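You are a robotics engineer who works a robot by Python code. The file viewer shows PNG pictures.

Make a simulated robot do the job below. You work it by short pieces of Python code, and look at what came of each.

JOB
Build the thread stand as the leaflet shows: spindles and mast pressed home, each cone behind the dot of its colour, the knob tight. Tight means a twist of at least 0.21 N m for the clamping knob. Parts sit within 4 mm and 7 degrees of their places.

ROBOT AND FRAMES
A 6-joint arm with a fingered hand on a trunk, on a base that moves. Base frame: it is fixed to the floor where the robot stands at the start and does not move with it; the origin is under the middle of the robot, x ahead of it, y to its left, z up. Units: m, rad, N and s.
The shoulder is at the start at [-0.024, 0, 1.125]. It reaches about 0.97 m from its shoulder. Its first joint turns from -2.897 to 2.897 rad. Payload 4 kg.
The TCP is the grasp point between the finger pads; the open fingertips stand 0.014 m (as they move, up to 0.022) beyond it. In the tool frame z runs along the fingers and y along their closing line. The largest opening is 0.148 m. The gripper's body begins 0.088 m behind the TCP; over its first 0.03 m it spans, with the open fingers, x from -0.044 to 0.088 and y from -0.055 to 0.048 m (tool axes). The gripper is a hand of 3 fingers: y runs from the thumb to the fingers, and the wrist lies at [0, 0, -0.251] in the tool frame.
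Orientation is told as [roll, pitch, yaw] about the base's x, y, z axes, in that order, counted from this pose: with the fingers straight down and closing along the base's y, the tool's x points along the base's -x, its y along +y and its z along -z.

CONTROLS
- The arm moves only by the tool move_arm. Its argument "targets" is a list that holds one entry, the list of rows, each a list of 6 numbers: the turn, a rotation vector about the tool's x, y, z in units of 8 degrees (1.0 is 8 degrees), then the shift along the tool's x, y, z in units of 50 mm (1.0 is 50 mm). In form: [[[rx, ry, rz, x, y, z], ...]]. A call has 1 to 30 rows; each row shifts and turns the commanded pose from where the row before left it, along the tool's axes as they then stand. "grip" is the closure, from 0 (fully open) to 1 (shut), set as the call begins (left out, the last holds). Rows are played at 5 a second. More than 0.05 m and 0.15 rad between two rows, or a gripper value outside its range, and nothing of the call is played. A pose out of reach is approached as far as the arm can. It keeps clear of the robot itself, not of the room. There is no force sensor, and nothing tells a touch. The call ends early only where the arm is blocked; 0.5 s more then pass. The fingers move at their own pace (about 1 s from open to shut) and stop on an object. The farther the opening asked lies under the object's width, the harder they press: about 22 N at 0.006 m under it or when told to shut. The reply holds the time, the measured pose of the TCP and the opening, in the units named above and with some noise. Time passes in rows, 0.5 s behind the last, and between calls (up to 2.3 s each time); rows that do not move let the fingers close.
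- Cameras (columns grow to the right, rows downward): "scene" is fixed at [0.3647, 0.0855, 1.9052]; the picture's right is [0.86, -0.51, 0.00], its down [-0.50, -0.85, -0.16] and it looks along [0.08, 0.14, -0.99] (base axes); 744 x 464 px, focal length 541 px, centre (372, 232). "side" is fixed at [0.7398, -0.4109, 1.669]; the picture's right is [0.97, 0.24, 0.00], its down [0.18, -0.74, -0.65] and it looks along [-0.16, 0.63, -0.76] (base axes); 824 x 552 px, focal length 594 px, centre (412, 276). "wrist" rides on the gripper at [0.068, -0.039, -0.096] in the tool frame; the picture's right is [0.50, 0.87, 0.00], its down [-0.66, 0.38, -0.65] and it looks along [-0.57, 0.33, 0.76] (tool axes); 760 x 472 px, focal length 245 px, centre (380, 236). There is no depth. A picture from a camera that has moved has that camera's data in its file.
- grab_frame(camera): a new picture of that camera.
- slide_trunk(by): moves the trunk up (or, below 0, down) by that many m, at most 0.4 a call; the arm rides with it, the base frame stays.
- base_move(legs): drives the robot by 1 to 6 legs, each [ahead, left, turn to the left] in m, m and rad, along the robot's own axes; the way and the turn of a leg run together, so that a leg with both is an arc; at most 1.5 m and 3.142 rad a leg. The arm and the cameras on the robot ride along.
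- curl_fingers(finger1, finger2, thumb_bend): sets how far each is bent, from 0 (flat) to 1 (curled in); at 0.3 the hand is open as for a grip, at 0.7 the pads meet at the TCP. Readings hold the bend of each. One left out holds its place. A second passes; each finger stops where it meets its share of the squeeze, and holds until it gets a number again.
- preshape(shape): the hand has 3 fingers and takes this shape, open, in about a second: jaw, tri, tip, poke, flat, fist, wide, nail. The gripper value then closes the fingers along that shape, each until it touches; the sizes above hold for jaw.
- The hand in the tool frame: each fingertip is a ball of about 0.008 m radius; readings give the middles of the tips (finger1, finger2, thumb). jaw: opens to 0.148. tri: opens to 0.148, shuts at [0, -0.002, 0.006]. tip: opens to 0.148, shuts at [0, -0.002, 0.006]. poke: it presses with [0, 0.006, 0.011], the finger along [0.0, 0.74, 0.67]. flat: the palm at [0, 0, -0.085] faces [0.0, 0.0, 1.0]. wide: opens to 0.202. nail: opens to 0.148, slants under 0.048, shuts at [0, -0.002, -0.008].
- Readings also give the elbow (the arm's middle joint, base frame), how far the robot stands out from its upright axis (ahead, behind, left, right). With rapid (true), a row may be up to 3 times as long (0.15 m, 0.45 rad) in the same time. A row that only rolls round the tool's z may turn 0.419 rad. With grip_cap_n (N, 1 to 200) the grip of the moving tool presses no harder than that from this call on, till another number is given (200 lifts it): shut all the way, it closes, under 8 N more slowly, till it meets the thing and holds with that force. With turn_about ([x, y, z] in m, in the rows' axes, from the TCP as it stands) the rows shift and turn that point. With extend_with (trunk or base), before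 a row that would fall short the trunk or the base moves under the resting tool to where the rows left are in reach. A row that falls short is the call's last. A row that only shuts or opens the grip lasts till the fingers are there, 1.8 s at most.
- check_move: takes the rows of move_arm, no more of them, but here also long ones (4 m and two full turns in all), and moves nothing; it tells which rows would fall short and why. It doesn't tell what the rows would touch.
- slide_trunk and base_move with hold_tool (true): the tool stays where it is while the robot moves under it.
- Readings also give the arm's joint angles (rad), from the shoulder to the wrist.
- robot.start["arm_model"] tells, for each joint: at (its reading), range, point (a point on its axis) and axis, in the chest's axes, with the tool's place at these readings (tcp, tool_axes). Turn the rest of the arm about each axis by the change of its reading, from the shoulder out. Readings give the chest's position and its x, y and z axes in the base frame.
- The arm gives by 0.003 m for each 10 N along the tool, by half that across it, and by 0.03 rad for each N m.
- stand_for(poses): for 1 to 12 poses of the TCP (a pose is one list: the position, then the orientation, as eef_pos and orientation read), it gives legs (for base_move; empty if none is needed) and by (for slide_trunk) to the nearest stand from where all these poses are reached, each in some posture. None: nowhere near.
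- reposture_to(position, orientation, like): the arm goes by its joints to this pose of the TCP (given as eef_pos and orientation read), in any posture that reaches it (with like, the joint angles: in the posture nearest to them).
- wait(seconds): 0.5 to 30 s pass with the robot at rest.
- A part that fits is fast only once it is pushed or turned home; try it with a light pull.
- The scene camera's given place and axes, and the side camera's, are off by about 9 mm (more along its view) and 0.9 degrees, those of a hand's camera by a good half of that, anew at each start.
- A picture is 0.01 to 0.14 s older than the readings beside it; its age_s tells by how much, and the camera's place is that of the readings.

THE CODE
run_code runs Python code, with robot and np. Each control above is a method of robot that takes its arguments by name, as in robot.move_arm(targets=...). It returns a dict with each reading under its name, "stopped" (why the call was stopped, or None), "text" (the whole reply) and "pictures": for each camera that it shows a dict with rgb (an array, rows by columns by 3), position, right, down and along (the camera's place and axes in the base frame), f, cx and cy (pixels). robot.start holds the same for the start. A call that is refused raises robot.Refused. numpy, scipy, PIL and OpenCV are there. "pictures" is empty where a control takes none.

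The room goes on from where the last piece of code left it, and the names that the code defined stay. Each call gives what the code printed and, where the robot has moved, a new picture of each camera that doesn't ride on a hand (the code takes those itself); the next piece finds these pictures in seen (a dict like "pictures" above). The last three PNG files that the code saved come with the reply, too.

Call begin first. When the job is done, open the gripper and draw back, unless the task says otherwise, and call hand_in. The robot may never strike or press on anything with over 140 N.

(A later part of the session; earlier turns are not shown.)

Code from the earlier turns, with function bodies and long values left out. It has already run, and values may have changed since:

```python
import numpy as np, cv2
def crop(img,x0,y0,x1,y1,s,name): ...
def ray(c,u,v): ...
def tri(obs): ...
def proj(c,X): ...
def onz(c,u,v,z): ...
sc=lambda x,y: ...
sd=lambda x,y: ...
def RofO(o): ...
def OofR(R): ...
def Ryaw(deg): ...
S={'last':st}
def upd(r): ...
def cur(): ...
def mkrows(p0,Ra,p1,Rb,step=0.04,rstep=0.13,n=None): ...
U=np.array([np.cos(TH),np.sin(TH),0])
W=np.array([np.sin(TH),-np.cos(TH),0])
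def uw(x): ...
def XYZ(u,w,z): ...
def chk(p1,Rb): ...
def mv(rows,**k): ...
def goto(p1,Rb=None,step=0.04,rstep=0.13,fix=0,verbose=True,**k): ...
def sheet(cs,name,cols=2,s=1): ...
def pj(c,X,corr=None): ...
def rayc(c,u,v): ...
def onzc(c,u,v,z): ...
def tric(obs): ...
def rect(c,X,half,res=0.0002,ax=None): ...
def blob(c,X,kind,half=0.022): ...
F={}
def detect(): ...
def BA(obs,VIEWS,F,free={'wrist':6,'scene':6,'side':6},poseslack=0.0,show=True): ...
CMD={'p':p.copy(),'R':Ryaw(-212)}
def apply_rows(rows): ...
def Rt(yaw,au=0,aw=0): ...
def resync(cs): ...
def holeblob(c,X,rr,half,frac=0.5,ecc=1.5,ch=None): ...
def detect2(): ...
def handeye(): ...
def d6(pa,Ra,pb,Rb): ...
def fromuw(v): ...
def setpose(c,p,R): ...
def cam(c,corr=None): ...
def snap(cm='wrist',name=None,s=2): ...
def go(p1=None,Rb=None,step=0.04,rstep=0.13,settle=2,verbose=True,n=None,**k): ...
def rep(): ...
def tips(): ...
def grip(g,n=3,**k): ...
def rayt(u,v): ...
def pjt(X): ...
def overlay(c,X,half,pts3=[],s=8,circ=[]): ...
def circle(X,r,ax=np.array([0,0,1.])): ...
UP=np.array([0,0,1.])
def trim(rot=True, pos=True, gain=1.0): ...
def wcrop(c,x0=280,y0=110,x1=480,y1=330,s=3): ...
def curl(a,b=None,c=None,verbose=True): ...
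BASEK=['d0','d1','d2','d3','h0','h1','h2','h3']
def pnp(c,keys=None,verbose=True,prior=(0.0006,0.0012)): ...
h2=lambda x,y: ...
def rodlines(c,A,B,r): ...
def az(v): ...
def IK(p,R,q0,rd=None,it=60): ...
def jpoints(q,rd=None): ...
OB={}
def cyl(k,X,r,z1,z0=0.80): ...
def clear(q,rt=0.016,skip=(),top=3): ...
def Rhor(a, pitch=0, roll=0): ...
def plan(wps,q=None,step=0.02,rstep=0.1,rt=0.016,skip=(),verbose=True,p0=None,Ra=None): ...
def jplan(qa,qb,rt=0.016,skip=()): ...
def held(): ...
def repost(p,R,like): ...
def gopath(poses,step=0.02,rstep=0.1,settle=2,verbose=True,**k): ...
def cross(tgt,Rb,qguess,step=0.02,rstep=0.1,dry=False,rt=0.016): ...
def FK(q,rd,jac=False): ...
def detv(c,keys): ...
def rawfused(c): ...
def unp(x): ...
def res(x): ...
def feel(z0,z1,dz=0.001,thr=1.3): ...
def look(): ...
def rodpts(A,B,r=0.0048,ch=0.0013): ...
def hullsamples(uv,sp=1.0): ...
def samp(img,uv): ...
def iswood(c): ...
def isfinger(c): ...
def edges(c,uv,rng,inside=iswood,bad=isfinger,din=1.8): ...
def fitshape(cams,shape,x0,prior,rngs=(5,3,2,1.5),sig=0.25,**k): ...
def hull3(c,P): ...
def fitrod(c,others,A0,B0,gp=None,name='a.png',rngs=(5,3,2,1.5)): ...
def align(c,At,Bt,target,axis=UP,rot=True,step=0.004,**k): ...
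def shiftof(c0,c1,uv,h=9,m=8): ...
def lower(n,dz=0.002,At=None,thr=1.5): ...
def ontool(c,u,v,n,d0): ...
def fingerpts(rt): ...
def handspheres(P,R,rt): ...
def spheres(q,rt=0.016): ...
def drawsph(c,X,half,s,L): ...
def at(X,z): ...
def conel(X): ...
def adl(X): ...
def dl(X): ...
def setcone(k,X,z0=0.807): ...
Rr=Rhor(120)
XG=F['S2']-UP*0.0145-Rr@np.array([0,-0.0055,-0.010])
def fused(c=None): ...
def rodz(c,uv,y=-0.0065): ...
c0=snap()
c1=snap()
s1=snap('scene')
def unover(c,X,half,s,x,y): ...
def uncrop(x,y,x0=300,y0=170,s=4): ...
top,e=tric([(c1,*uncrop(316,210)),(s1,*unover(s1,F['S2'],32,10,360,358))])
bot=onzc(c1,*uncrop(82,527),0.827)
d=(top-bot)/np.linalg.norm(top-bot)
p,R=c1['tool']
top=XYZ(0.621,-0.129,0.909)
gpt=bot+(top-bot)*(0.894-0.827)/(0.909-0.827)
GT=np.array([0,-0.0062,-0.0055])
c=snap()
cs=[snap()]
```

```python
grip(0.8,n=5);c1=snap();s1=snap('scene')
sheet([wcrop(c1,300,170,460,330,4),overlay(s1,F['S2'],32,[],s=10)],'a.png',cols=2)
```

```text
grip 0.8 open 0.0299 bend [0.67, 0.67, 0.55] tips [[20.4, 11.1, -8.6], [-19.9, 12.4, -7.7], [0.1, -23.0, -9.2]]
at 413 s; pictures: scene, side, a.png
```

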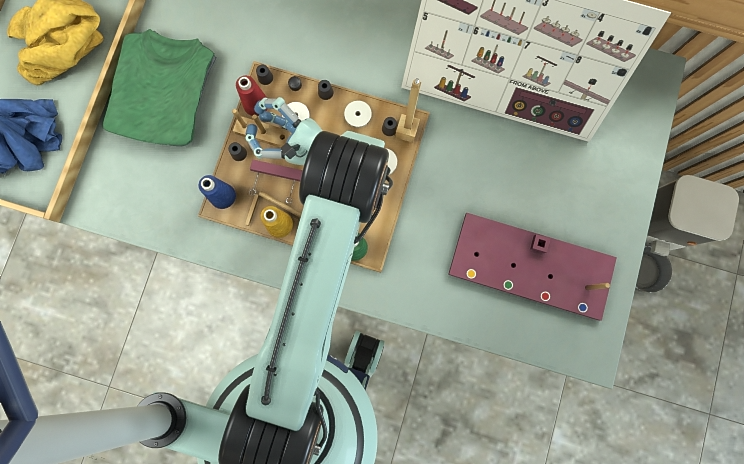

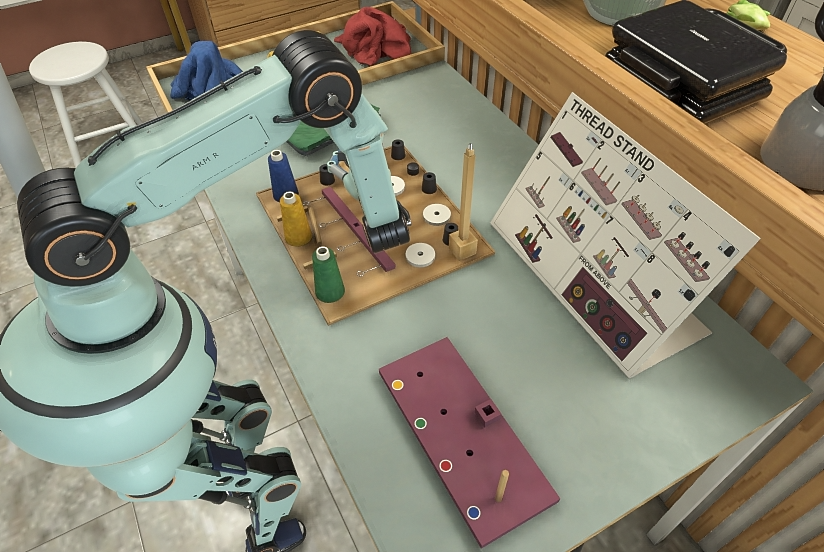

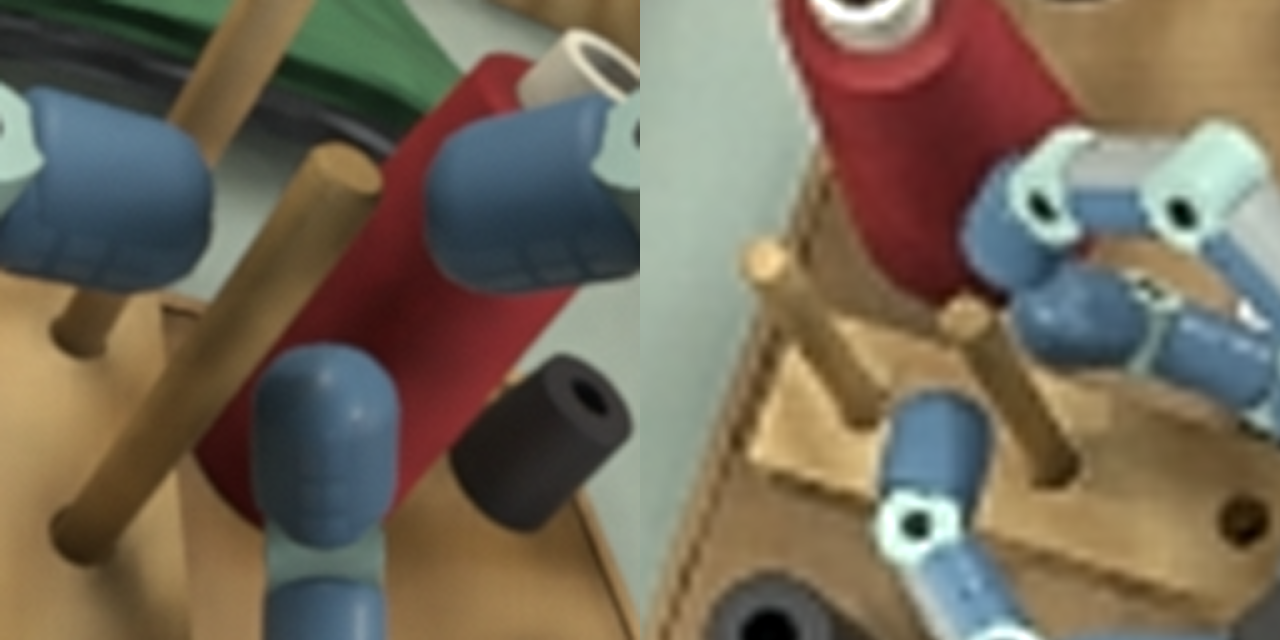

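```python
top,e=tric([(c1,*uncrop(349,170)),(s1,*unover(s1,F['S2'],32,10,325,320))]);print(uw(top),e)
bot=onzc(c1,*uncrop(84,535),0.827);p,R=c1['tool'];At,Bt=R.T@(top-p),R.T@(bot-p);g0=At+(Bt-At)*At[0]/(At[0]-Bt[0]);print(At*1000,Bt*1000,g0*1000)
dl_=R@np.array([0,g0[1]+0.006,g0[2]+0.0078]);print(uw(dl_)*1000)
go(CMD['p']+dl_,step=0.002,settle=3)
cs=[snap()];grip(1.0,n=8,grip_cap_n=5);cs.append(snap())
go(CMD['p']+UP*0.008,step=0.002);cs.append(snap());print(held())
sheet([wcrop(c,300,170,460,330,4) for c in cs],'a.png',cols=3)
```

```text
[ 0.6269 -0.1379  0.9094] [0.49 0.49]
[14.6332 -5.1704 -3.5212] [-67.7545  -5.1051  -5.5406] [ 0.     -5.1588 -3.8799]
[ 1.7046 -3.6289 -0.018 ]
at [ 0.6348 -0.1444  0.8951] err [ 0.3 -0.5  1.1] [-0.14 -0.36  0.06] open 0.0299
grip 1.0 open 0.0087 bend [0.75, 0.74, 0.59] tips [[6.6, 4.7, -8.7], [-7.5, 6.1, -8.6], [0.1, -16.1, -7.2]]
at [ 0.6349 -0.1444  0.9015] err [ 0.5 -0.5 -0.6] [-0.14 -0.4  -0.06] open 0.0088
(0.0088, [[5.8, 4.9, -9.0], [-7.5, 6.1, -8.6], [0.1, -16.1, -7.2]])
at 418 s; pictures: scene, side, a.png
```

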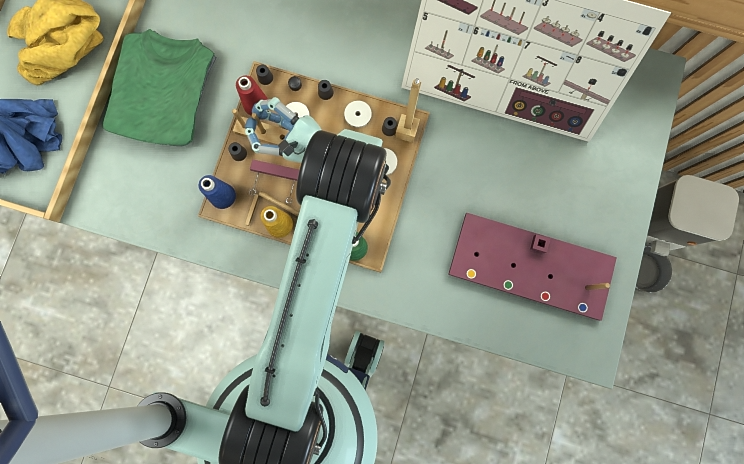

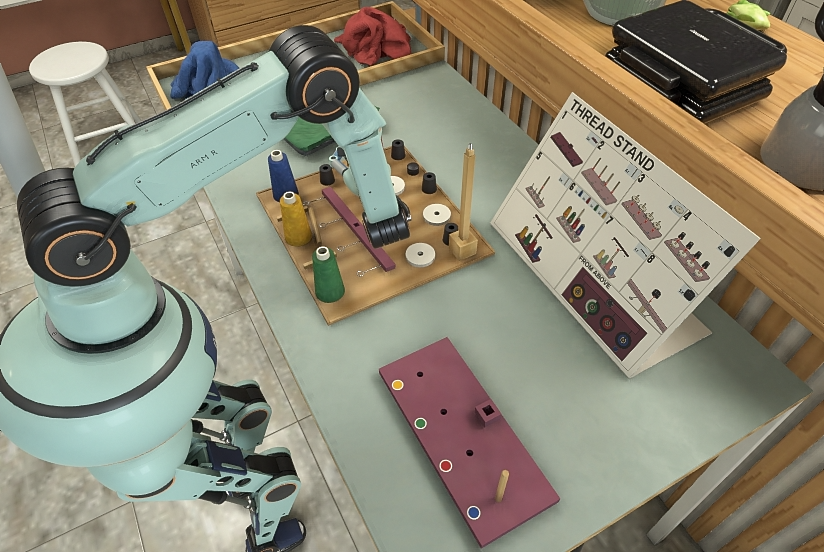

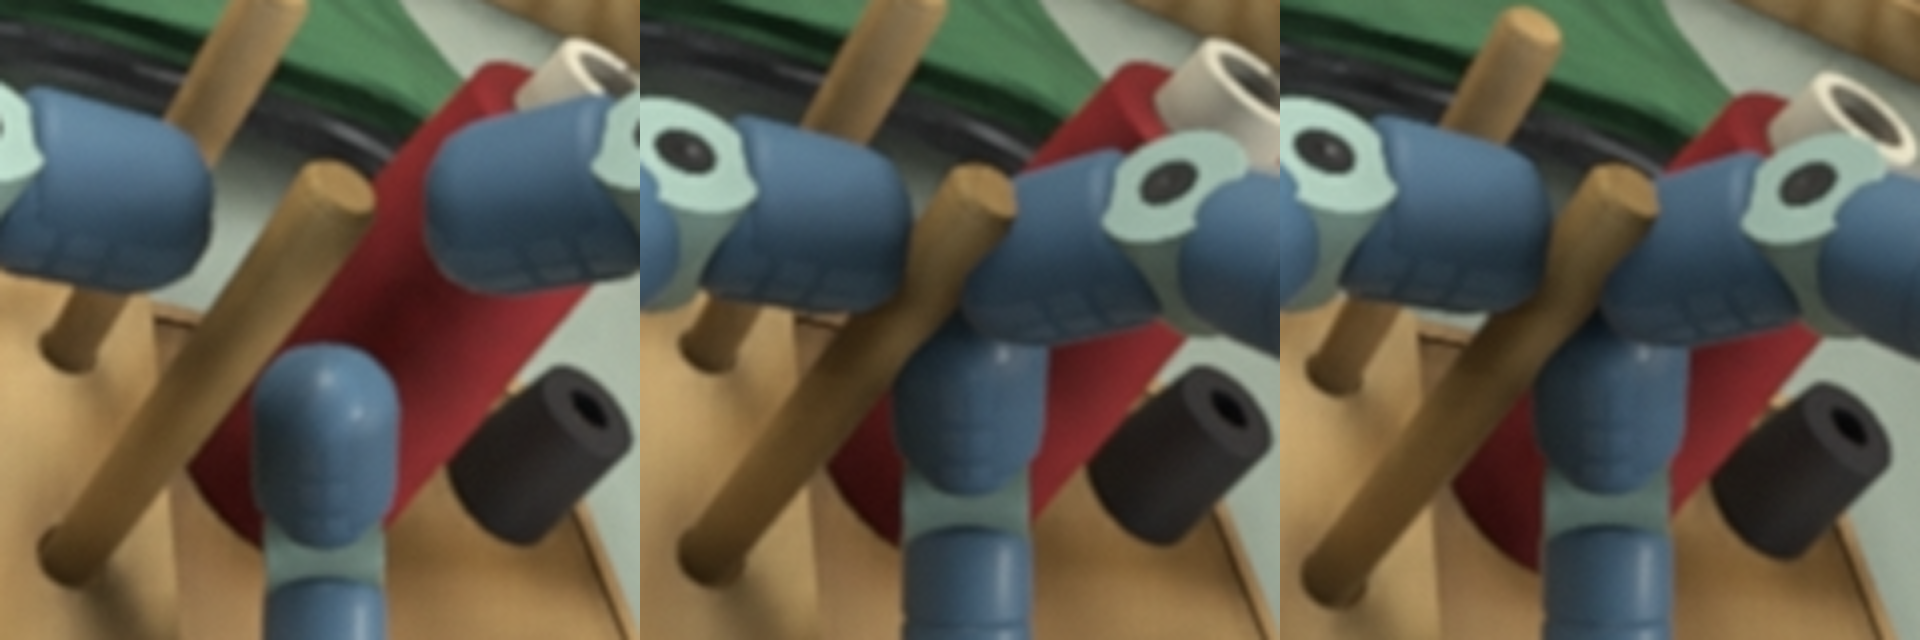

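```python
cref=cs[-1];uvtop=np.array(uncrop(342,194))
def chk_():
    c=snap();print('   shift',np.round(shiftof(cref,c,uvtop,h=7,m=6),2),held());cs.append(c);return c
cs=[]
go(CMD['p']+UP*0.02,step=0.003);chk_()
go(CMD['p']+UP*0.075,step=0.01);chk_()
del OB['S2']
RB_=np.array([-0.0905,-0.0055,-0.008]);RA_=np.array([0.0145,-0.0055,-0.008])
Rr=Rhor(20);X=F['h2']+UP*0.015-Rr@RB_
WP2=[(XYZ(0.60,-0.02,1.0),Rhor(103)),(XYZ(0.57,0.22,1.0),Rhor(65)),(XYZ(0.53,0.40,0.97),Rhor(40)),(X+UP*0.02,Rr),(X,Rr)]
plan(WP2);
sheet([wcrop(c,300,170,460,330,4) for c in cs],'a.png',cols=3)
```

```text
at [ 0.6352 -0.1444  0.9221] err [ 0.7 -0.5  0. ] [-0.12 -0.42 -0.01] open 0.0088
   shift [-0.09 -0.16] (0.0088, [[5.8, 4.9, -9.0], [-7.5, 6.1, -8.6], [0.1, -16.1, -7.2]])
at [ 0.6352 -0.1447  0.9969] err [ 0.7 -0.8 -0.2] [-0.14 -0.4   0.02] open 0.0088
   shift [-0.16  0.14] (0.0088, [[6.2, 4.0, -8.5], [-7.5, 6.1, -8.6], [0.1, -16.1, -7.2]])
[ 0.6  -0.02  1.  ] q [ 0.26  0.72  2.24 -1.31 -1.59  1.63] ikerr 0.0 dq 0.05 [(('wrist', 'cG9'), 49), (('wrist', 'cG4'), 53), (('hand', 'cG9'), 57)]
[0.57 0.22 1.  ] q [ 0.75  0.74  2.42 -1.15 -1.7   1.5 ] ikerr 0.0 dq 0.04 [(('hand', 'cG9'), 57), (('wrist', 'cG9'), 60), (('wrist', 'cG4'), 62)]
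[0.53 0.4  0.97] q [ 1.02  0.86  2.31 -0.98 -1.72  1.55] ikerr 0.0 dq 0.03 [(('f1', 'base'), 92), (('f1', 'sock'), 96), (('f2', 'cG9'), 108)]
[0.505 0.525 0.943] q [ 1.08  0.96  2.18 -0.68 -1.69  1.63] ikerr 0.0 dq 0.05 [(('f1', 'P3'), 46), (('f1', 'base'), 65), (('f0', 'P3'), 67)]
[0.505 0.525 0.923] q [ 1.08  1.01  2.15 -0.68 -1.71  1.61] ikerr 0.0 dq 0.03 [(('f1', 'base'), 45), (('f1', 'P3'), 46), (('f0', 'P3'), 56)]
at 422 s; pictures: scene, side, a.png
```

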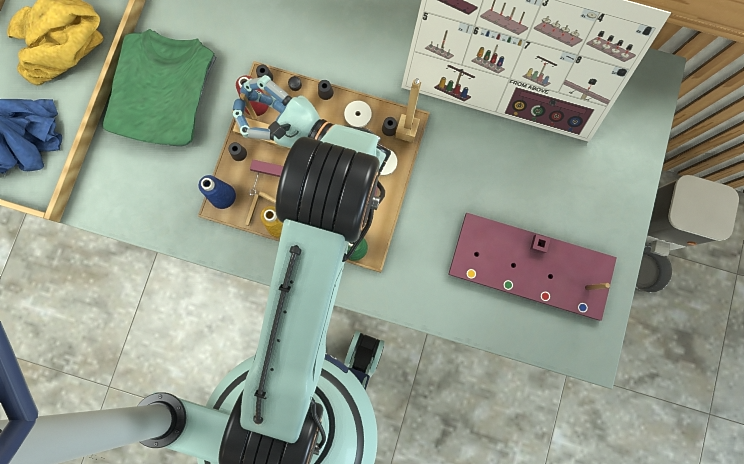

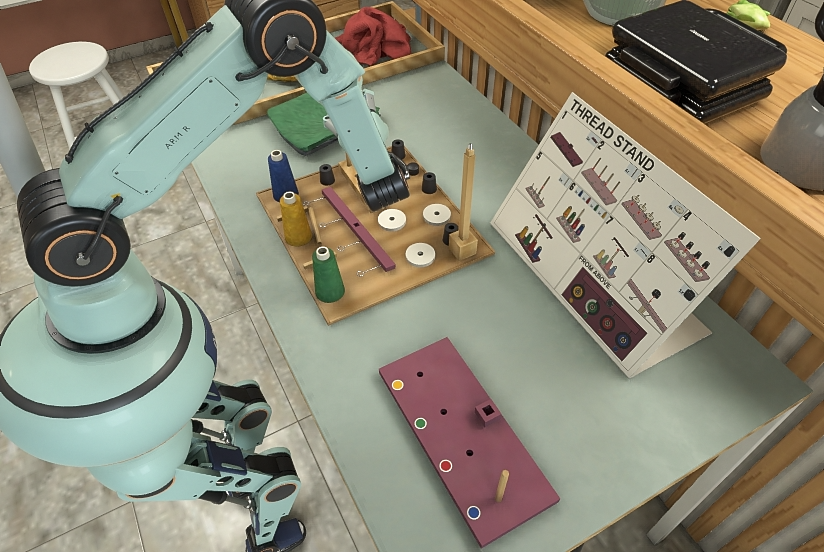

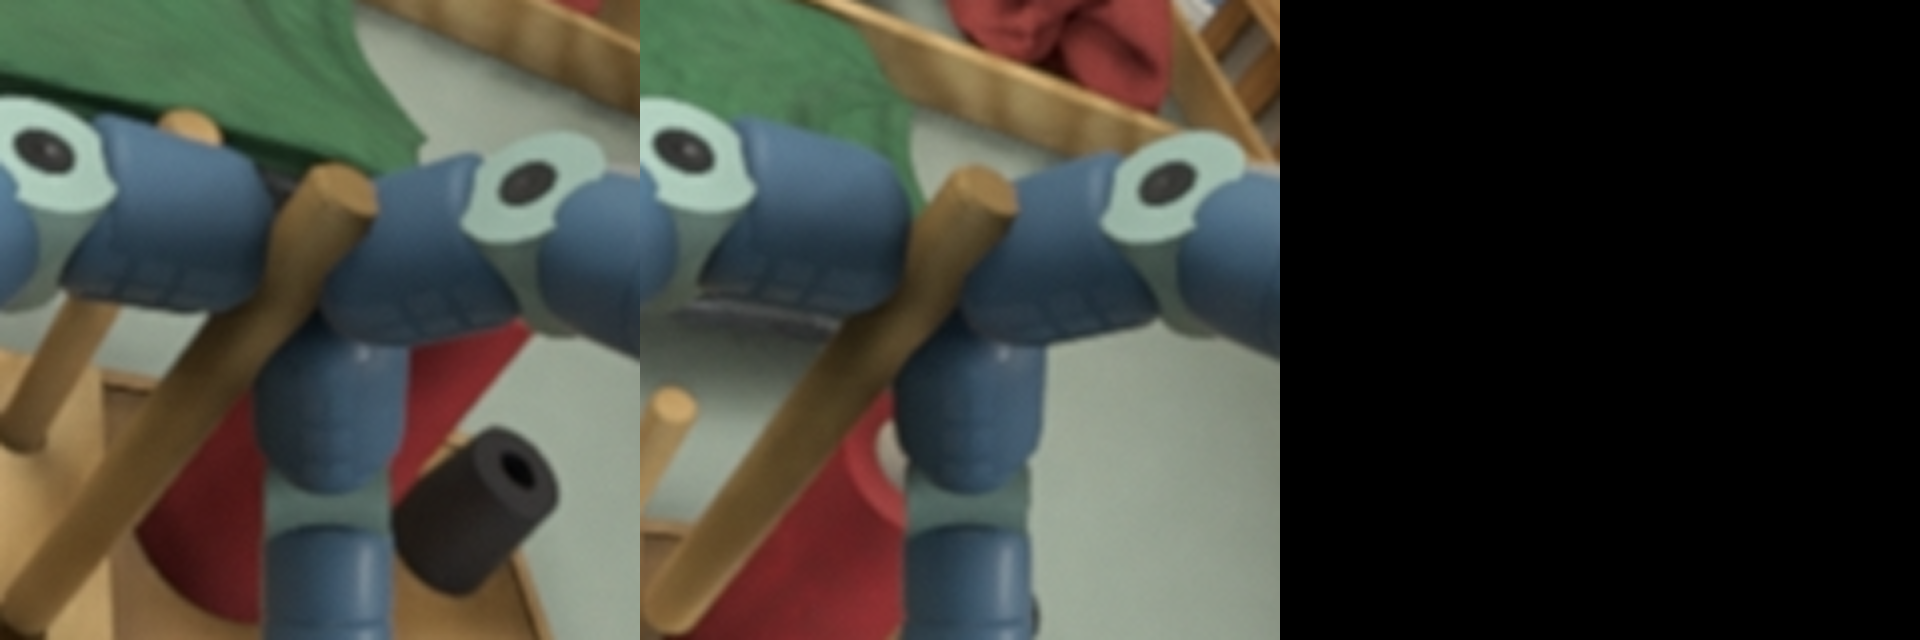

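```python
cs=[];ok=True
for X_,R_ in WP2:
    go(X_,R_,step=0.01,rstep=0.05);c=chk_()
    if S['last']['opening']<0.005: ok=False;break
c=pnp(snap());s1=snap('scene');s2=snap('side')
if ok: RA_,RB_=fitrod(c,[s1,s2],RA_,RB_+[0,-0.003,0],gp=[-0.0055,-0.008],rngs=(6,4,2,1.5))
```

```text
at [ 0.6017 -0.0206  1.0002] err [ 1.7 -0.6  0.2] [-0.1  -0.03  0.07] open 0.0088
   shift [-0.26  0.13] (0.0088, [[6.2, 4.0, -8.5], [-7.5, 6.1, -8.6], [0.1, -16.1, -7.2]])
at [0.5711 0.2202 1.0008] err [1.1 0.2 0.8] [-0.16 -0.21  0.01] open 0.0091
   shift [-0.68 -0.03] (0.0091, [[6.2, 4.0, -8.5], [-6.6, 6.1, -9.4], [0.1, -16.1, -7.2]])
at [0.531  0.4005 0.9708] err [1.  0.5 0.8] [-0.03  0.   -0.11] open 0.0093
   shift [-0.21  1.04] (0.0093, [[6.5, 4.1, -9.8], [-8.1, 5.9, -8.8], [0.1, -16.1, -7.2]])
at [0.5064 0.5257 0.945 ] err [1.5 1.1 2.3] [-0.3  -0.14 -0.12] open 0.0089
   shift [0.34 0.57] (0.0089, [[5.9, 3.3, -9.2], [-8.1, 5.9, -8.8], [0.1, -16.1, -7.2]])
at [0.5056 0.5244 0.9241] err [ 0.7 -0.2  1.4] [-0.16 -0.16 -0.01] open 0.0081
   shift [0.91 0.33] (0.0081, [[6.8, 4.2, -7.9], [-8.1, 5.9, -8.8], [0.0, -15.4, -8.1]])
pnp ['d2', 'h2'] shift [-0.11  0.1   0.66] rot [-0.    0.02 -0.07] max px 0.09
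tool A [16.1 -5.  -8.5] B [-88.9  -4.9  -8.4] r 4.5 n [211, 54, 8] sd [0.16 0.1  0.24 0.18 0.06 0.12]
world B [0.4992 0.5168 0.8363] tilt deg [ 0.12 -0.24]
at 439 s; pictures: scene, side, a.png
```

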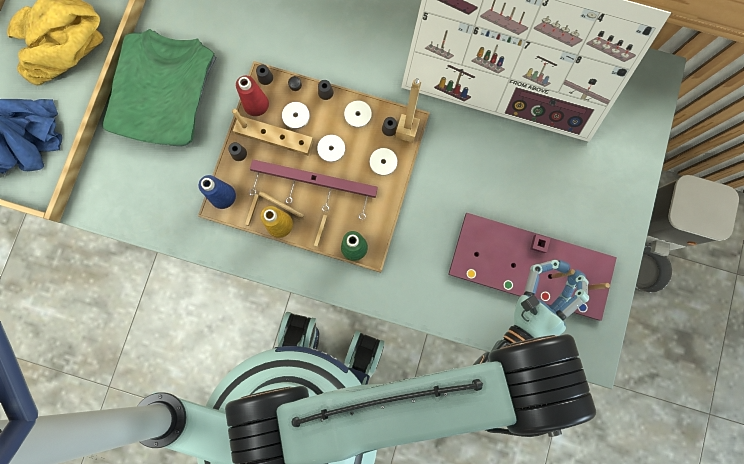

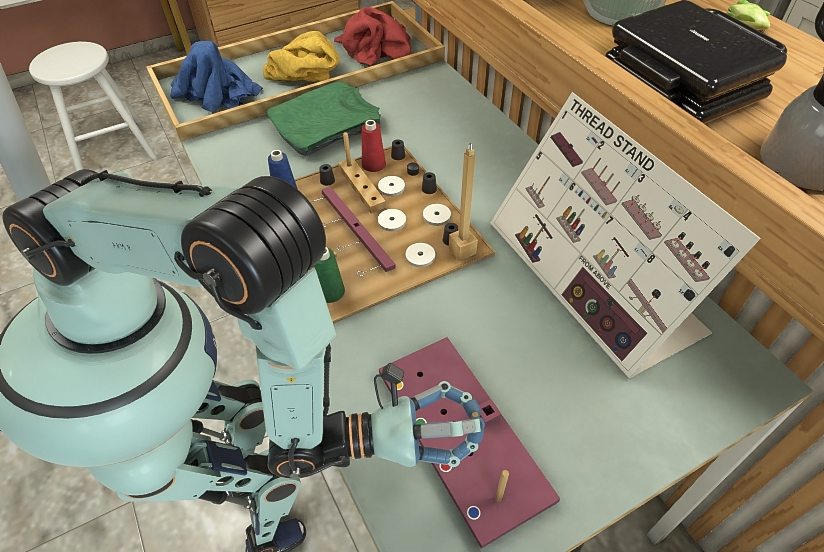

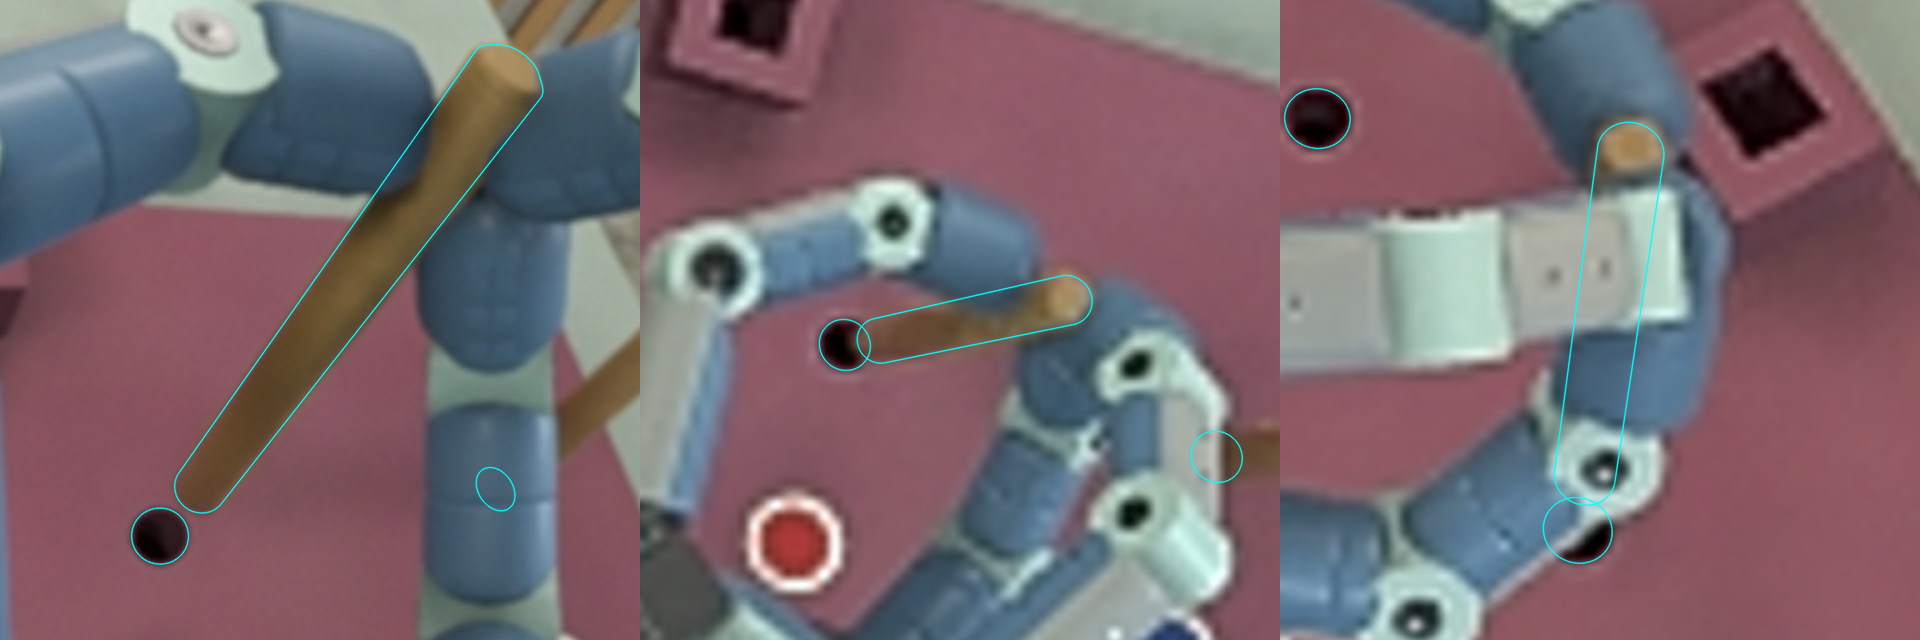

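```python
def insert(h,c):
    global RA_,RB_
    align(c,RA_,RB_,F[h]+UP*0.004,settle=3)
    c=pnp(snap(),keys=[k for k in BASEK if k[0]=='d']);s1=snap('scene');s2=snap('side')
    RA_,RB_=fitrod(c,[s1,s2],RA_,RB_,rngs=(2.5,1.5,1.5),name='b.png');e=c['tool'][0]+c['tool'][1]@RB_-F[h];print('tip-hole',np.round(uw(e)*1000,2))
    if np.hypot(*e[:2])>0.002: return False
    go(CMD['p']-at(e,0),step=0.002,settle=1)
    n=int((e[2]+0.0115)/0.002);cs=lower(n,thr=1.8)
    if len(cs)==n+1: cs+=lower(5,dz=0.001,thr=1.0)[1:]
    sheet([wcrop(c,280,180,440,350,2) for c in cs],'a.png',cols=6)
    p,R=cs[-1]['tool'];print('bottom at',uw(p+R@RB_));return True
insert('h2',c)
```

```text
at [0.5063 0.5241 0.9091] err [ 1.2 -0.5  1.5] [ 0.05 -0.45  0.01] open 0.0098
pnp ['d2', 'd3'] shift [-0.09  0.29  0.82] rot [-0.02 -0.01 -0.03] max px 0.03
tool A [16.7 -5.5 -9.8] B [-88.3  -4.7 -10.4] r 4.5 n [208, 58, 4] sd [0.22 0.15 0.35 0.24 0.08 0.15]
world B [0.4978 0.5155 0.8221] tilt deg [0.81 0.02]
tip-hole [-1.87 -0.97  4.9 ]
at 441 s; pictures: scene, side, b.png
```

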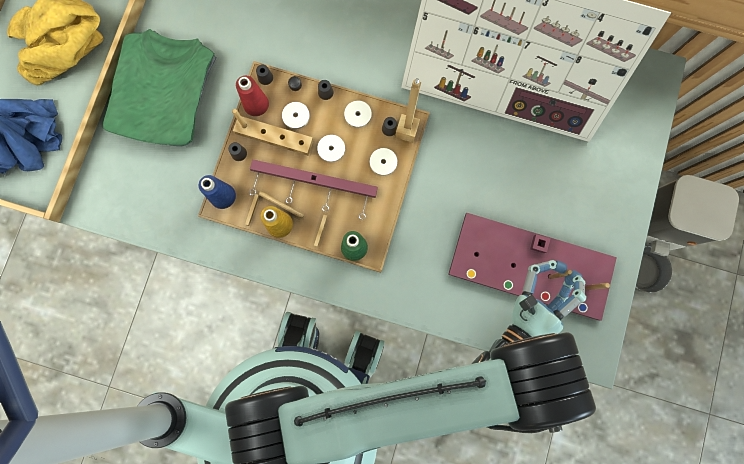

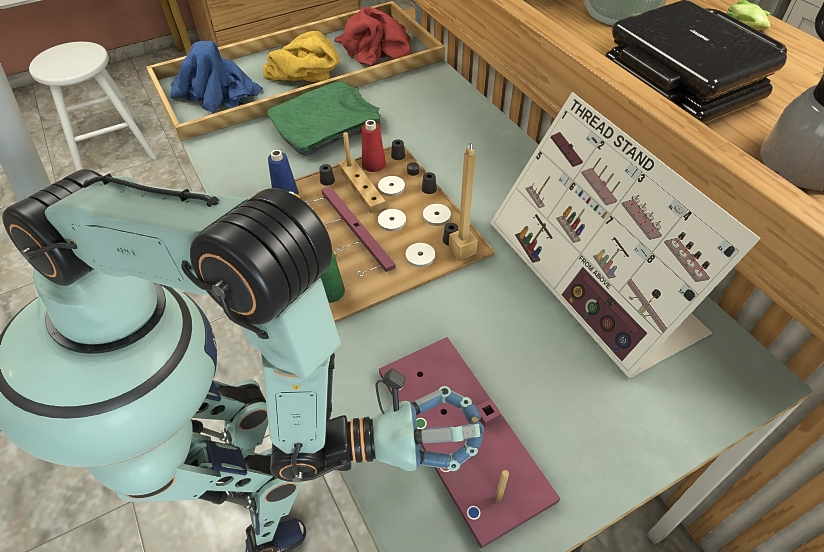

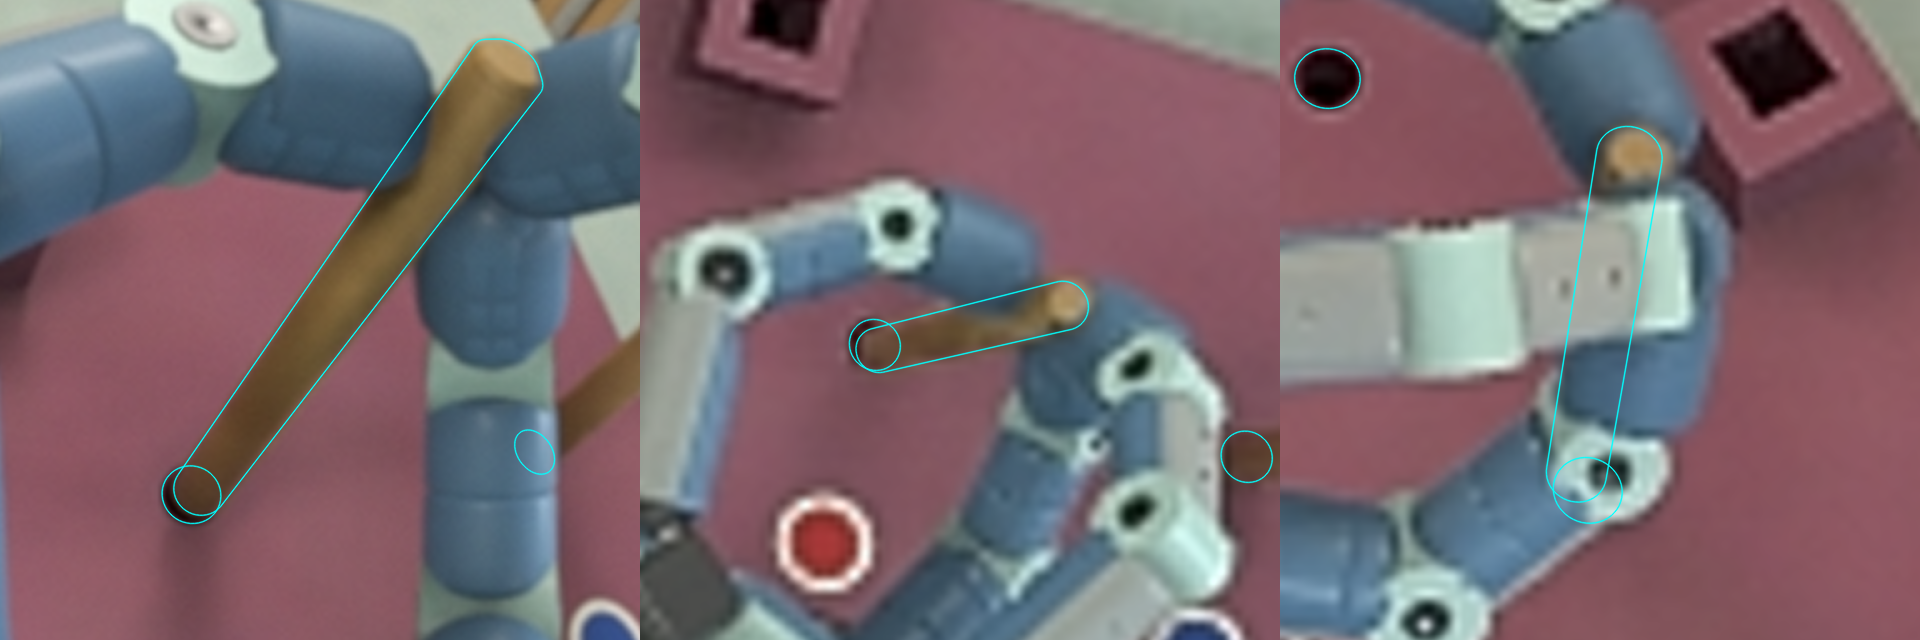

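```python
go(CMD['p']+U*0.001+W*0.0006-UP*0.003,step=0.002,settle=3)
c=pnp(snap(),keys=[k for k in BASEK if k[0]=='d']);s1=snap('scene');s2=snap('side')
RA_,RB_=fitrod(c,[s1,s2],RA_,RB_,rngs=(2.5,1.5,1.5),name='b.png');e=c['tool'][0]+c['tool'][1]@RB_-F['h2'];print('tip-hole',np.round(uw(e)*1000,2))
sheet([overlay(c,F['h2'],20,[circle(F['h2'],0.0052)],s=16),overlay(s1,F['h2'],10,[circle(F['h2'],0.0052)],s=32)],'a.png')
```

```text
at [0.5077 0.5252 0.9067] err [ 1.6 -0.   2.1] [-0.01 -0.41  0.05] open 0.0098
pnp ['d2', 'd3'] shift [-0.98 -0.07  0.51] rot [-0.01 -0.02 -0.04] max px 0.03
tool A [16.7 -5.5 -9.6] B [-88.4  -5.5 -12.2] r 4.38 n [222, 63, 8] sd [0.15 0.1  0.24 0.18 0.07 0.13]
world B [0.4968 0.5153 0.819 ] tilt deg [1.65 0.75]
tip-hole [-2.82 -1.14  1.82]
at 442 s; pictures: scene, side, b.png, a.png
```

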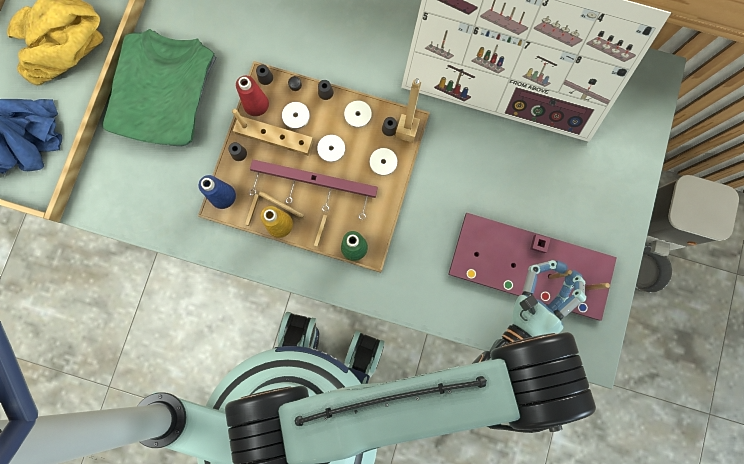

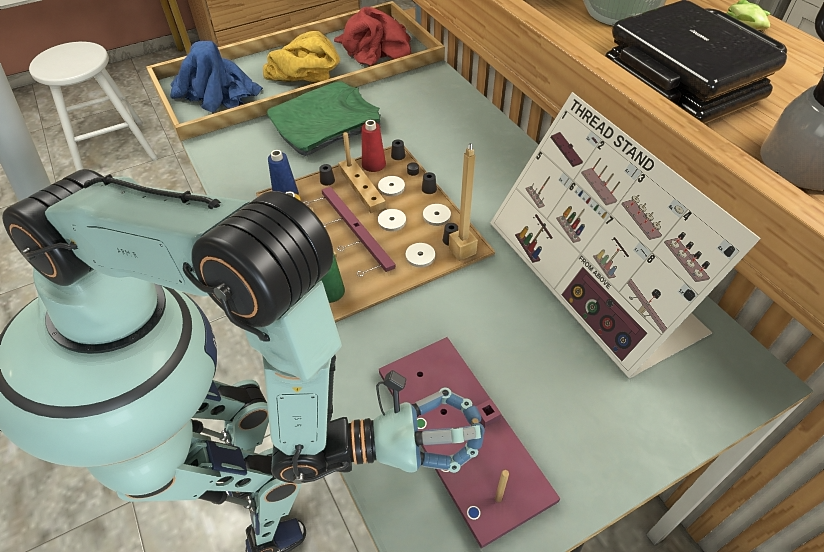

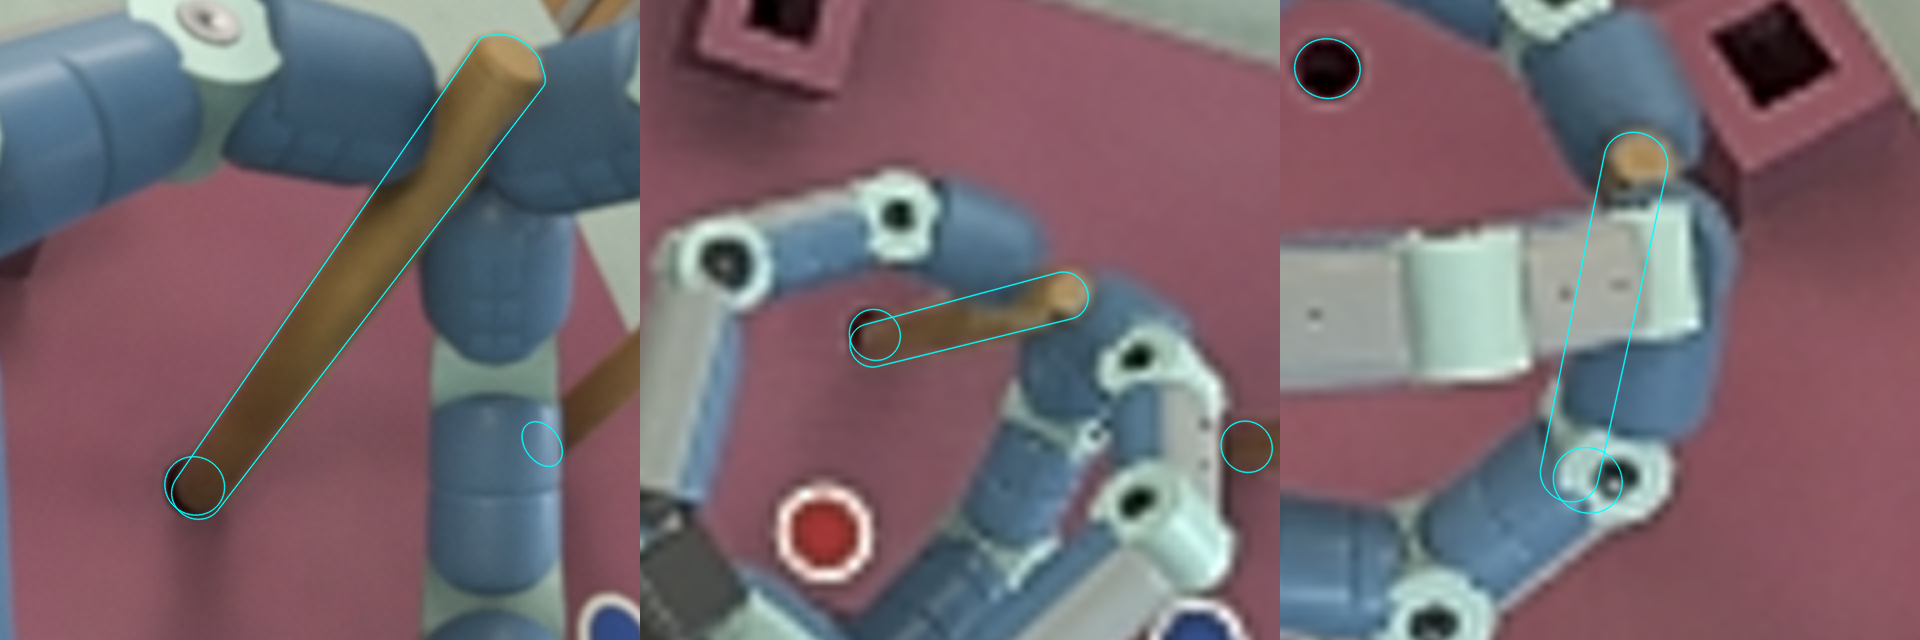

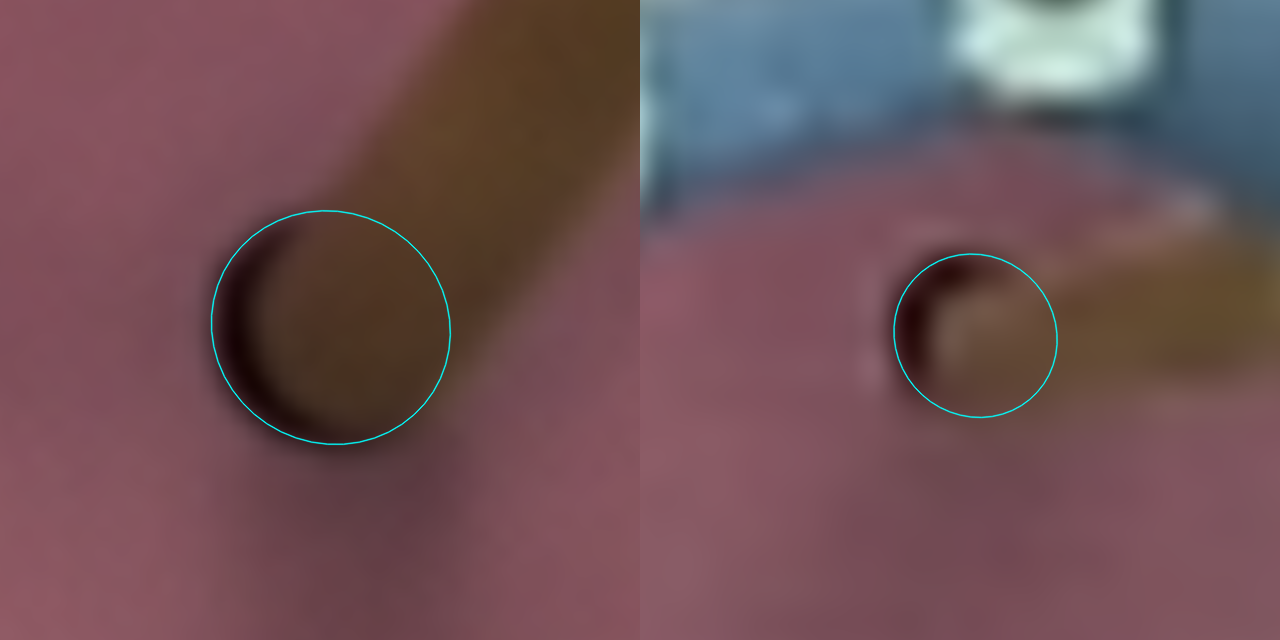

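```python
RA_=np.array([0.0163,-0.0052,-0.009]);RB_=np.array([-0.0887,-0.005,-0.0098])
go(CMD['p']+U*0.0012-W*0.0002,step=0.002,settle=2)
cs=lower(6,thr=1.8)
if len(cs)==7: cs+=lower(6,dz=0.001,thr=1.0)[1:]
sheet([wcrop(c,280,180,440,350,2) for c in cs],'a.png',cols=6)
p,R=cs[-1]['tool'];print('bottom at',uw(p+R@RB_))
```

```text
at [0.5084 0.5249 0.9066] err [ 1.1 -0.1  2. ] [-0.02 -0.37 -0.06] open 0.0098
1 [-0.4 -0.2 -0.4  0.1 -0.   0. ] top shift px [ 0.1 -0. ] 0.0098
2 [ 0.1 -0.6 -0.4  0.  -0.1  0. ] top shift px [0.1 0. ] 0.0098
3 [ 1.1  0.4 -0.9  0.1 -0.1  0.1] top shift px [ 0.1 -0.1] 0.0098
4 [ 0.3  0.7 -0.3  0.1 -0.   0. ] top shift px [ 0.  -0.1] 0.0098
5 [ 0.8  0.1 -0.6  0.1 -0.   0.1] top shift px [ 0. -0.] 0.0098
6 [ 0.   0.3 -0.6  0.  -0.1  0. ] top shift px [-0.  -0.1] 0.0099
1 [ 0.2  0.4  0.5 -0.   0.  -0. ] top shift px [ 0.1 -0.1] 0.0099
2 [-0.6 -1.   0.5  0.   0.1  0. ] top shift px [ 0.9 -0.2] 0.0104
3 [-0.5 -0.5  1.5  0.   0.1  0.1] top shift px [ 0.8 -0.5] 0.0102
4 [-0.7 -0.4  2.6  0.   0.1  0. ] top shift px [ 2.5 -1.3] 0.0103
bottom at [0.5002 0.5163 0.8043]
at 448 s; pictures: scene, side, a.png
```

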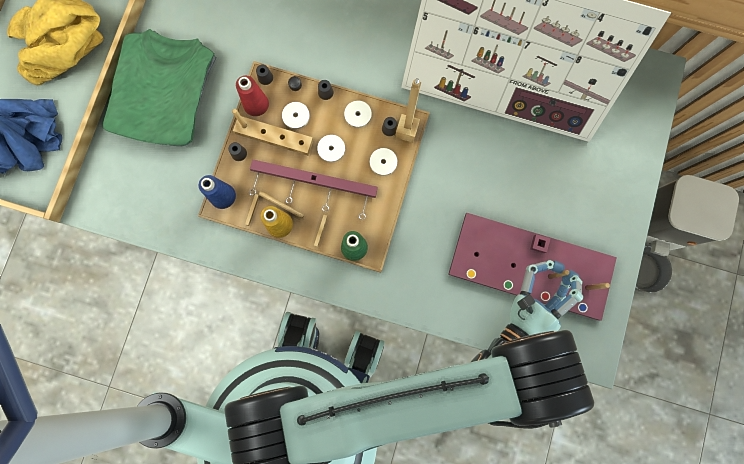

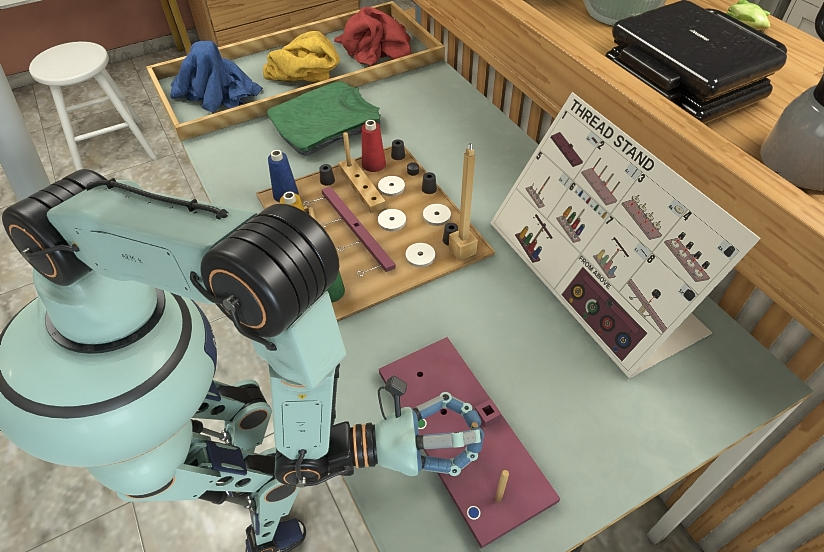

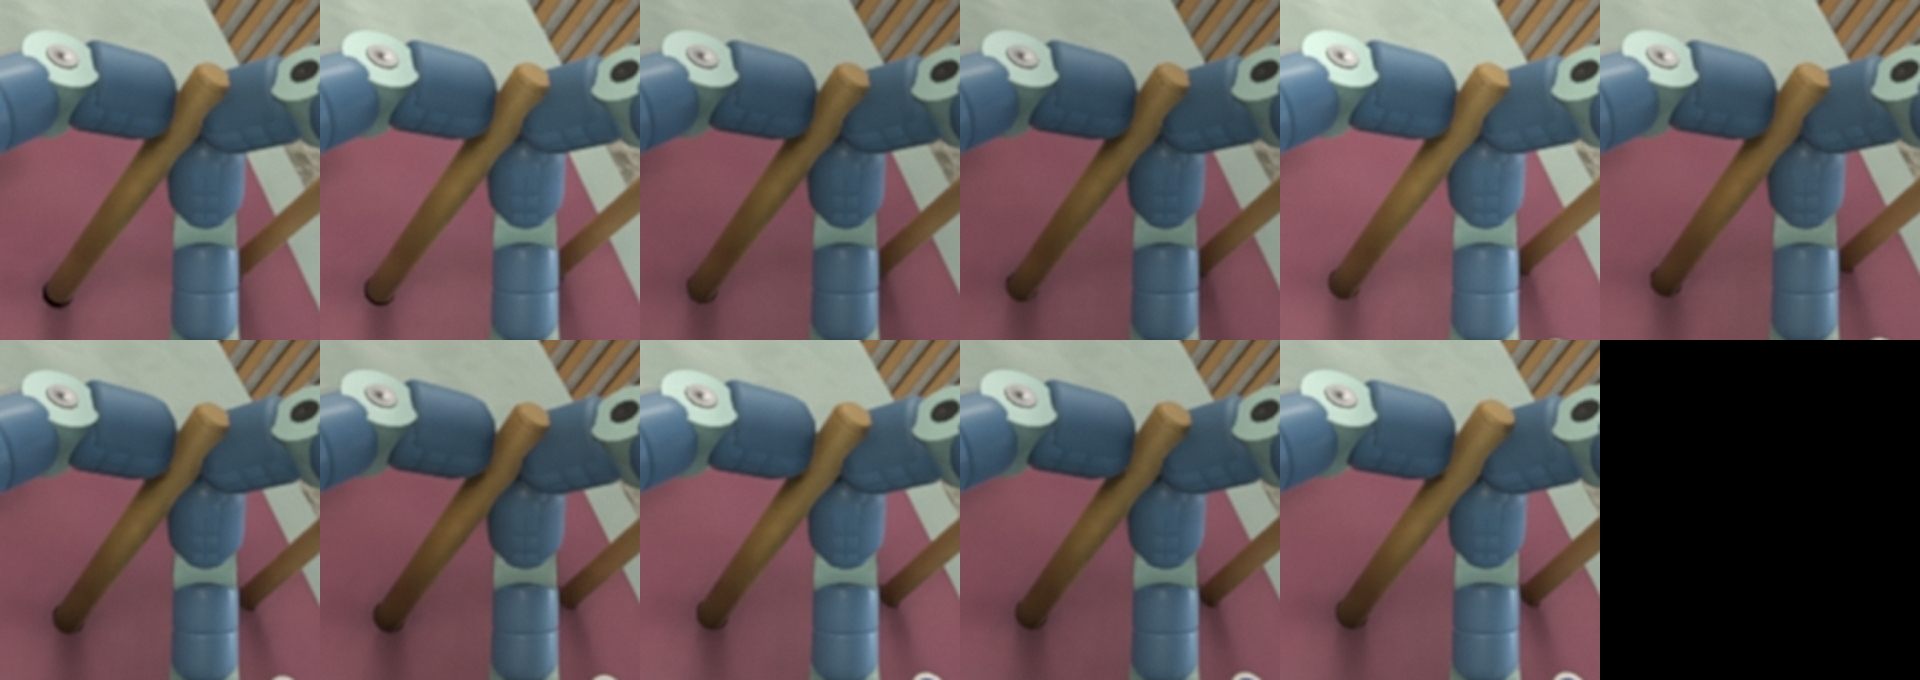

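```python
go(CMD['p']+UP*0.0015,step=0.002,settle=1);grip(0.8,n=5)
go(CMD['p']-CMD['R'][:,2]*0.025,step=0.008);go(CMD['p']+UP*0.09,step=0.02);cyl('P2',F['h2'],0.006,0.912)
Rr=Rhor(112);F['S1']=XYZ(0.6266,-0.1785,0.9098);XG=F['S1']-UP*0.016-Rr@np.array([0,-0.006,-0.0078])
WP=[(XYZ(0.53,0.40,1.01),Rhor(43)),(XYZ(0.56,0.22,1.01),Rhor(70)),(XYZ(0.59,0.02,1.01),Rhor(100)),(XG-Rr[:,2]*0.02+UP*0.11,Rr),(XG-Rr[:,2]*0.02,Rr),(XG,Rr)]
plan(WP,rt=0.022,skip=('S1',))
gopath(WP[:4],step=0.03,rstep=0.12);trim(gain=0.8)
go(XG-Rr[:,2]*0.02+UP*0.02,Rr,step=0.02);trim(gain=0.5);go(XG-Rr[:,2]*0.02+UP*0.001,Rr,step=0.01,settle=3);trim(gain=0.4)
go(XG-Rr[:,2]*0.008,Rr,step=0.005,settle=3)
c1=snap();s1=snap('scene')
sheet([wcrop(c1,300,170,460,330,4),overlay(s1,F['S1'],32,[],s=10)],'a.png',cols=2)
```

```text
at [0.5071 0.5246 0.8932] err [-0.2 -0.4  3.1] [ 0.05 -0.41  0.04] open 0.0102
grip 0.8 open 0.0289 bend [0.67, 0.67, 0.55] tips [[18.5, 12.0, -9.6], [-20.3, 11.1, -7.8], [-0.1, -22.8, -8.0]]
at [0.4846 0.5155 0.8926] err [0.3 0.3 2.5] [ 0.03 -0.43  0.03] open 0.0289
at [0.4851 0.5148 0.9811] err [ 0.8 -0.5  1.1] [ 0.13 -0.52  0.05] open 0.0289
[0.53 0.4  1.01] q [ 1.05  0.75  2.33 -1.05 -1.67  1.63] ikerr 0.0 dq 0.05 [(('f1', 'P2'), 34), (('f2', 'P2'), 73), (('f1', 'P3'), 79)]
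[0.56 0.22 1.01] q [ 0.8   0.71  2.39 -1.27 -1.68  1.55] ikerr 0.0 dq 0.03 [(('f1', 'P2'), 96), (('f2', 'cG9'), 106), (('f2', 'cG4'), 109)]
[0.59 0.02 1.01] q [ 0.36  0.69  2.28 -1.35 -1.61  1.63] ikerr 0.0 dq 0.04 [(('hand', 'cG9'), 67), (('hand', 'cG4'), 72), (('f2', 'cG9'), 81)]
[ 0.628 -0.165  1.004] q [-0.08  0.74  2.07 -1.14 -1.48  1.74] ikerr 0.0 dq 0.05 [(('wrist', 'cG9'), 44), (('wrist', 'cG4'), 50), (('f1', 'cR9'), 55)]
[ 0.628 -0.165  0.894] q [-0.08  1.03  1.92 -1.14 -1.54  1.61] ikerr 0.0 dq 0.05 [(('f1', 'rack6'), 4), (('f1', 'rack7'), 4), (('f1', 'rack8'), 4)]
[ 0.635 -0.184  0.894] q [-0.12  1.04  1.89 -1.1  -1.52  1.63] ikerr 0.0 dq 0.02 [(('f1', 'rack6'), 4), (('f1', 'rack5'), 4), (('f1', 'rack7'), 4)]
at [ 0.6296 -0.1647  1.005 ] err [1.7 0.2 1.2] [ 0.04  0.01 -0.19] open 0.0289
at [ 0.6275 -0.1651  0.9141] err [-0.3 -0.1  0.3] [ 0.09  0.11 -0.15] open 0.0289
at [ 0.6267 -0.1651  0.8952] err [-1.1 -0.2  0.4] [-0.02 -0.35  0.17] open 0.0289
at [ 0.6318 -0.1763  0.8932] err [-0.4 -0.1 -0.6] [-0.07 -0.33  0.14] open 0.0289
at 463 s; pictures: scene, side, a.png
```

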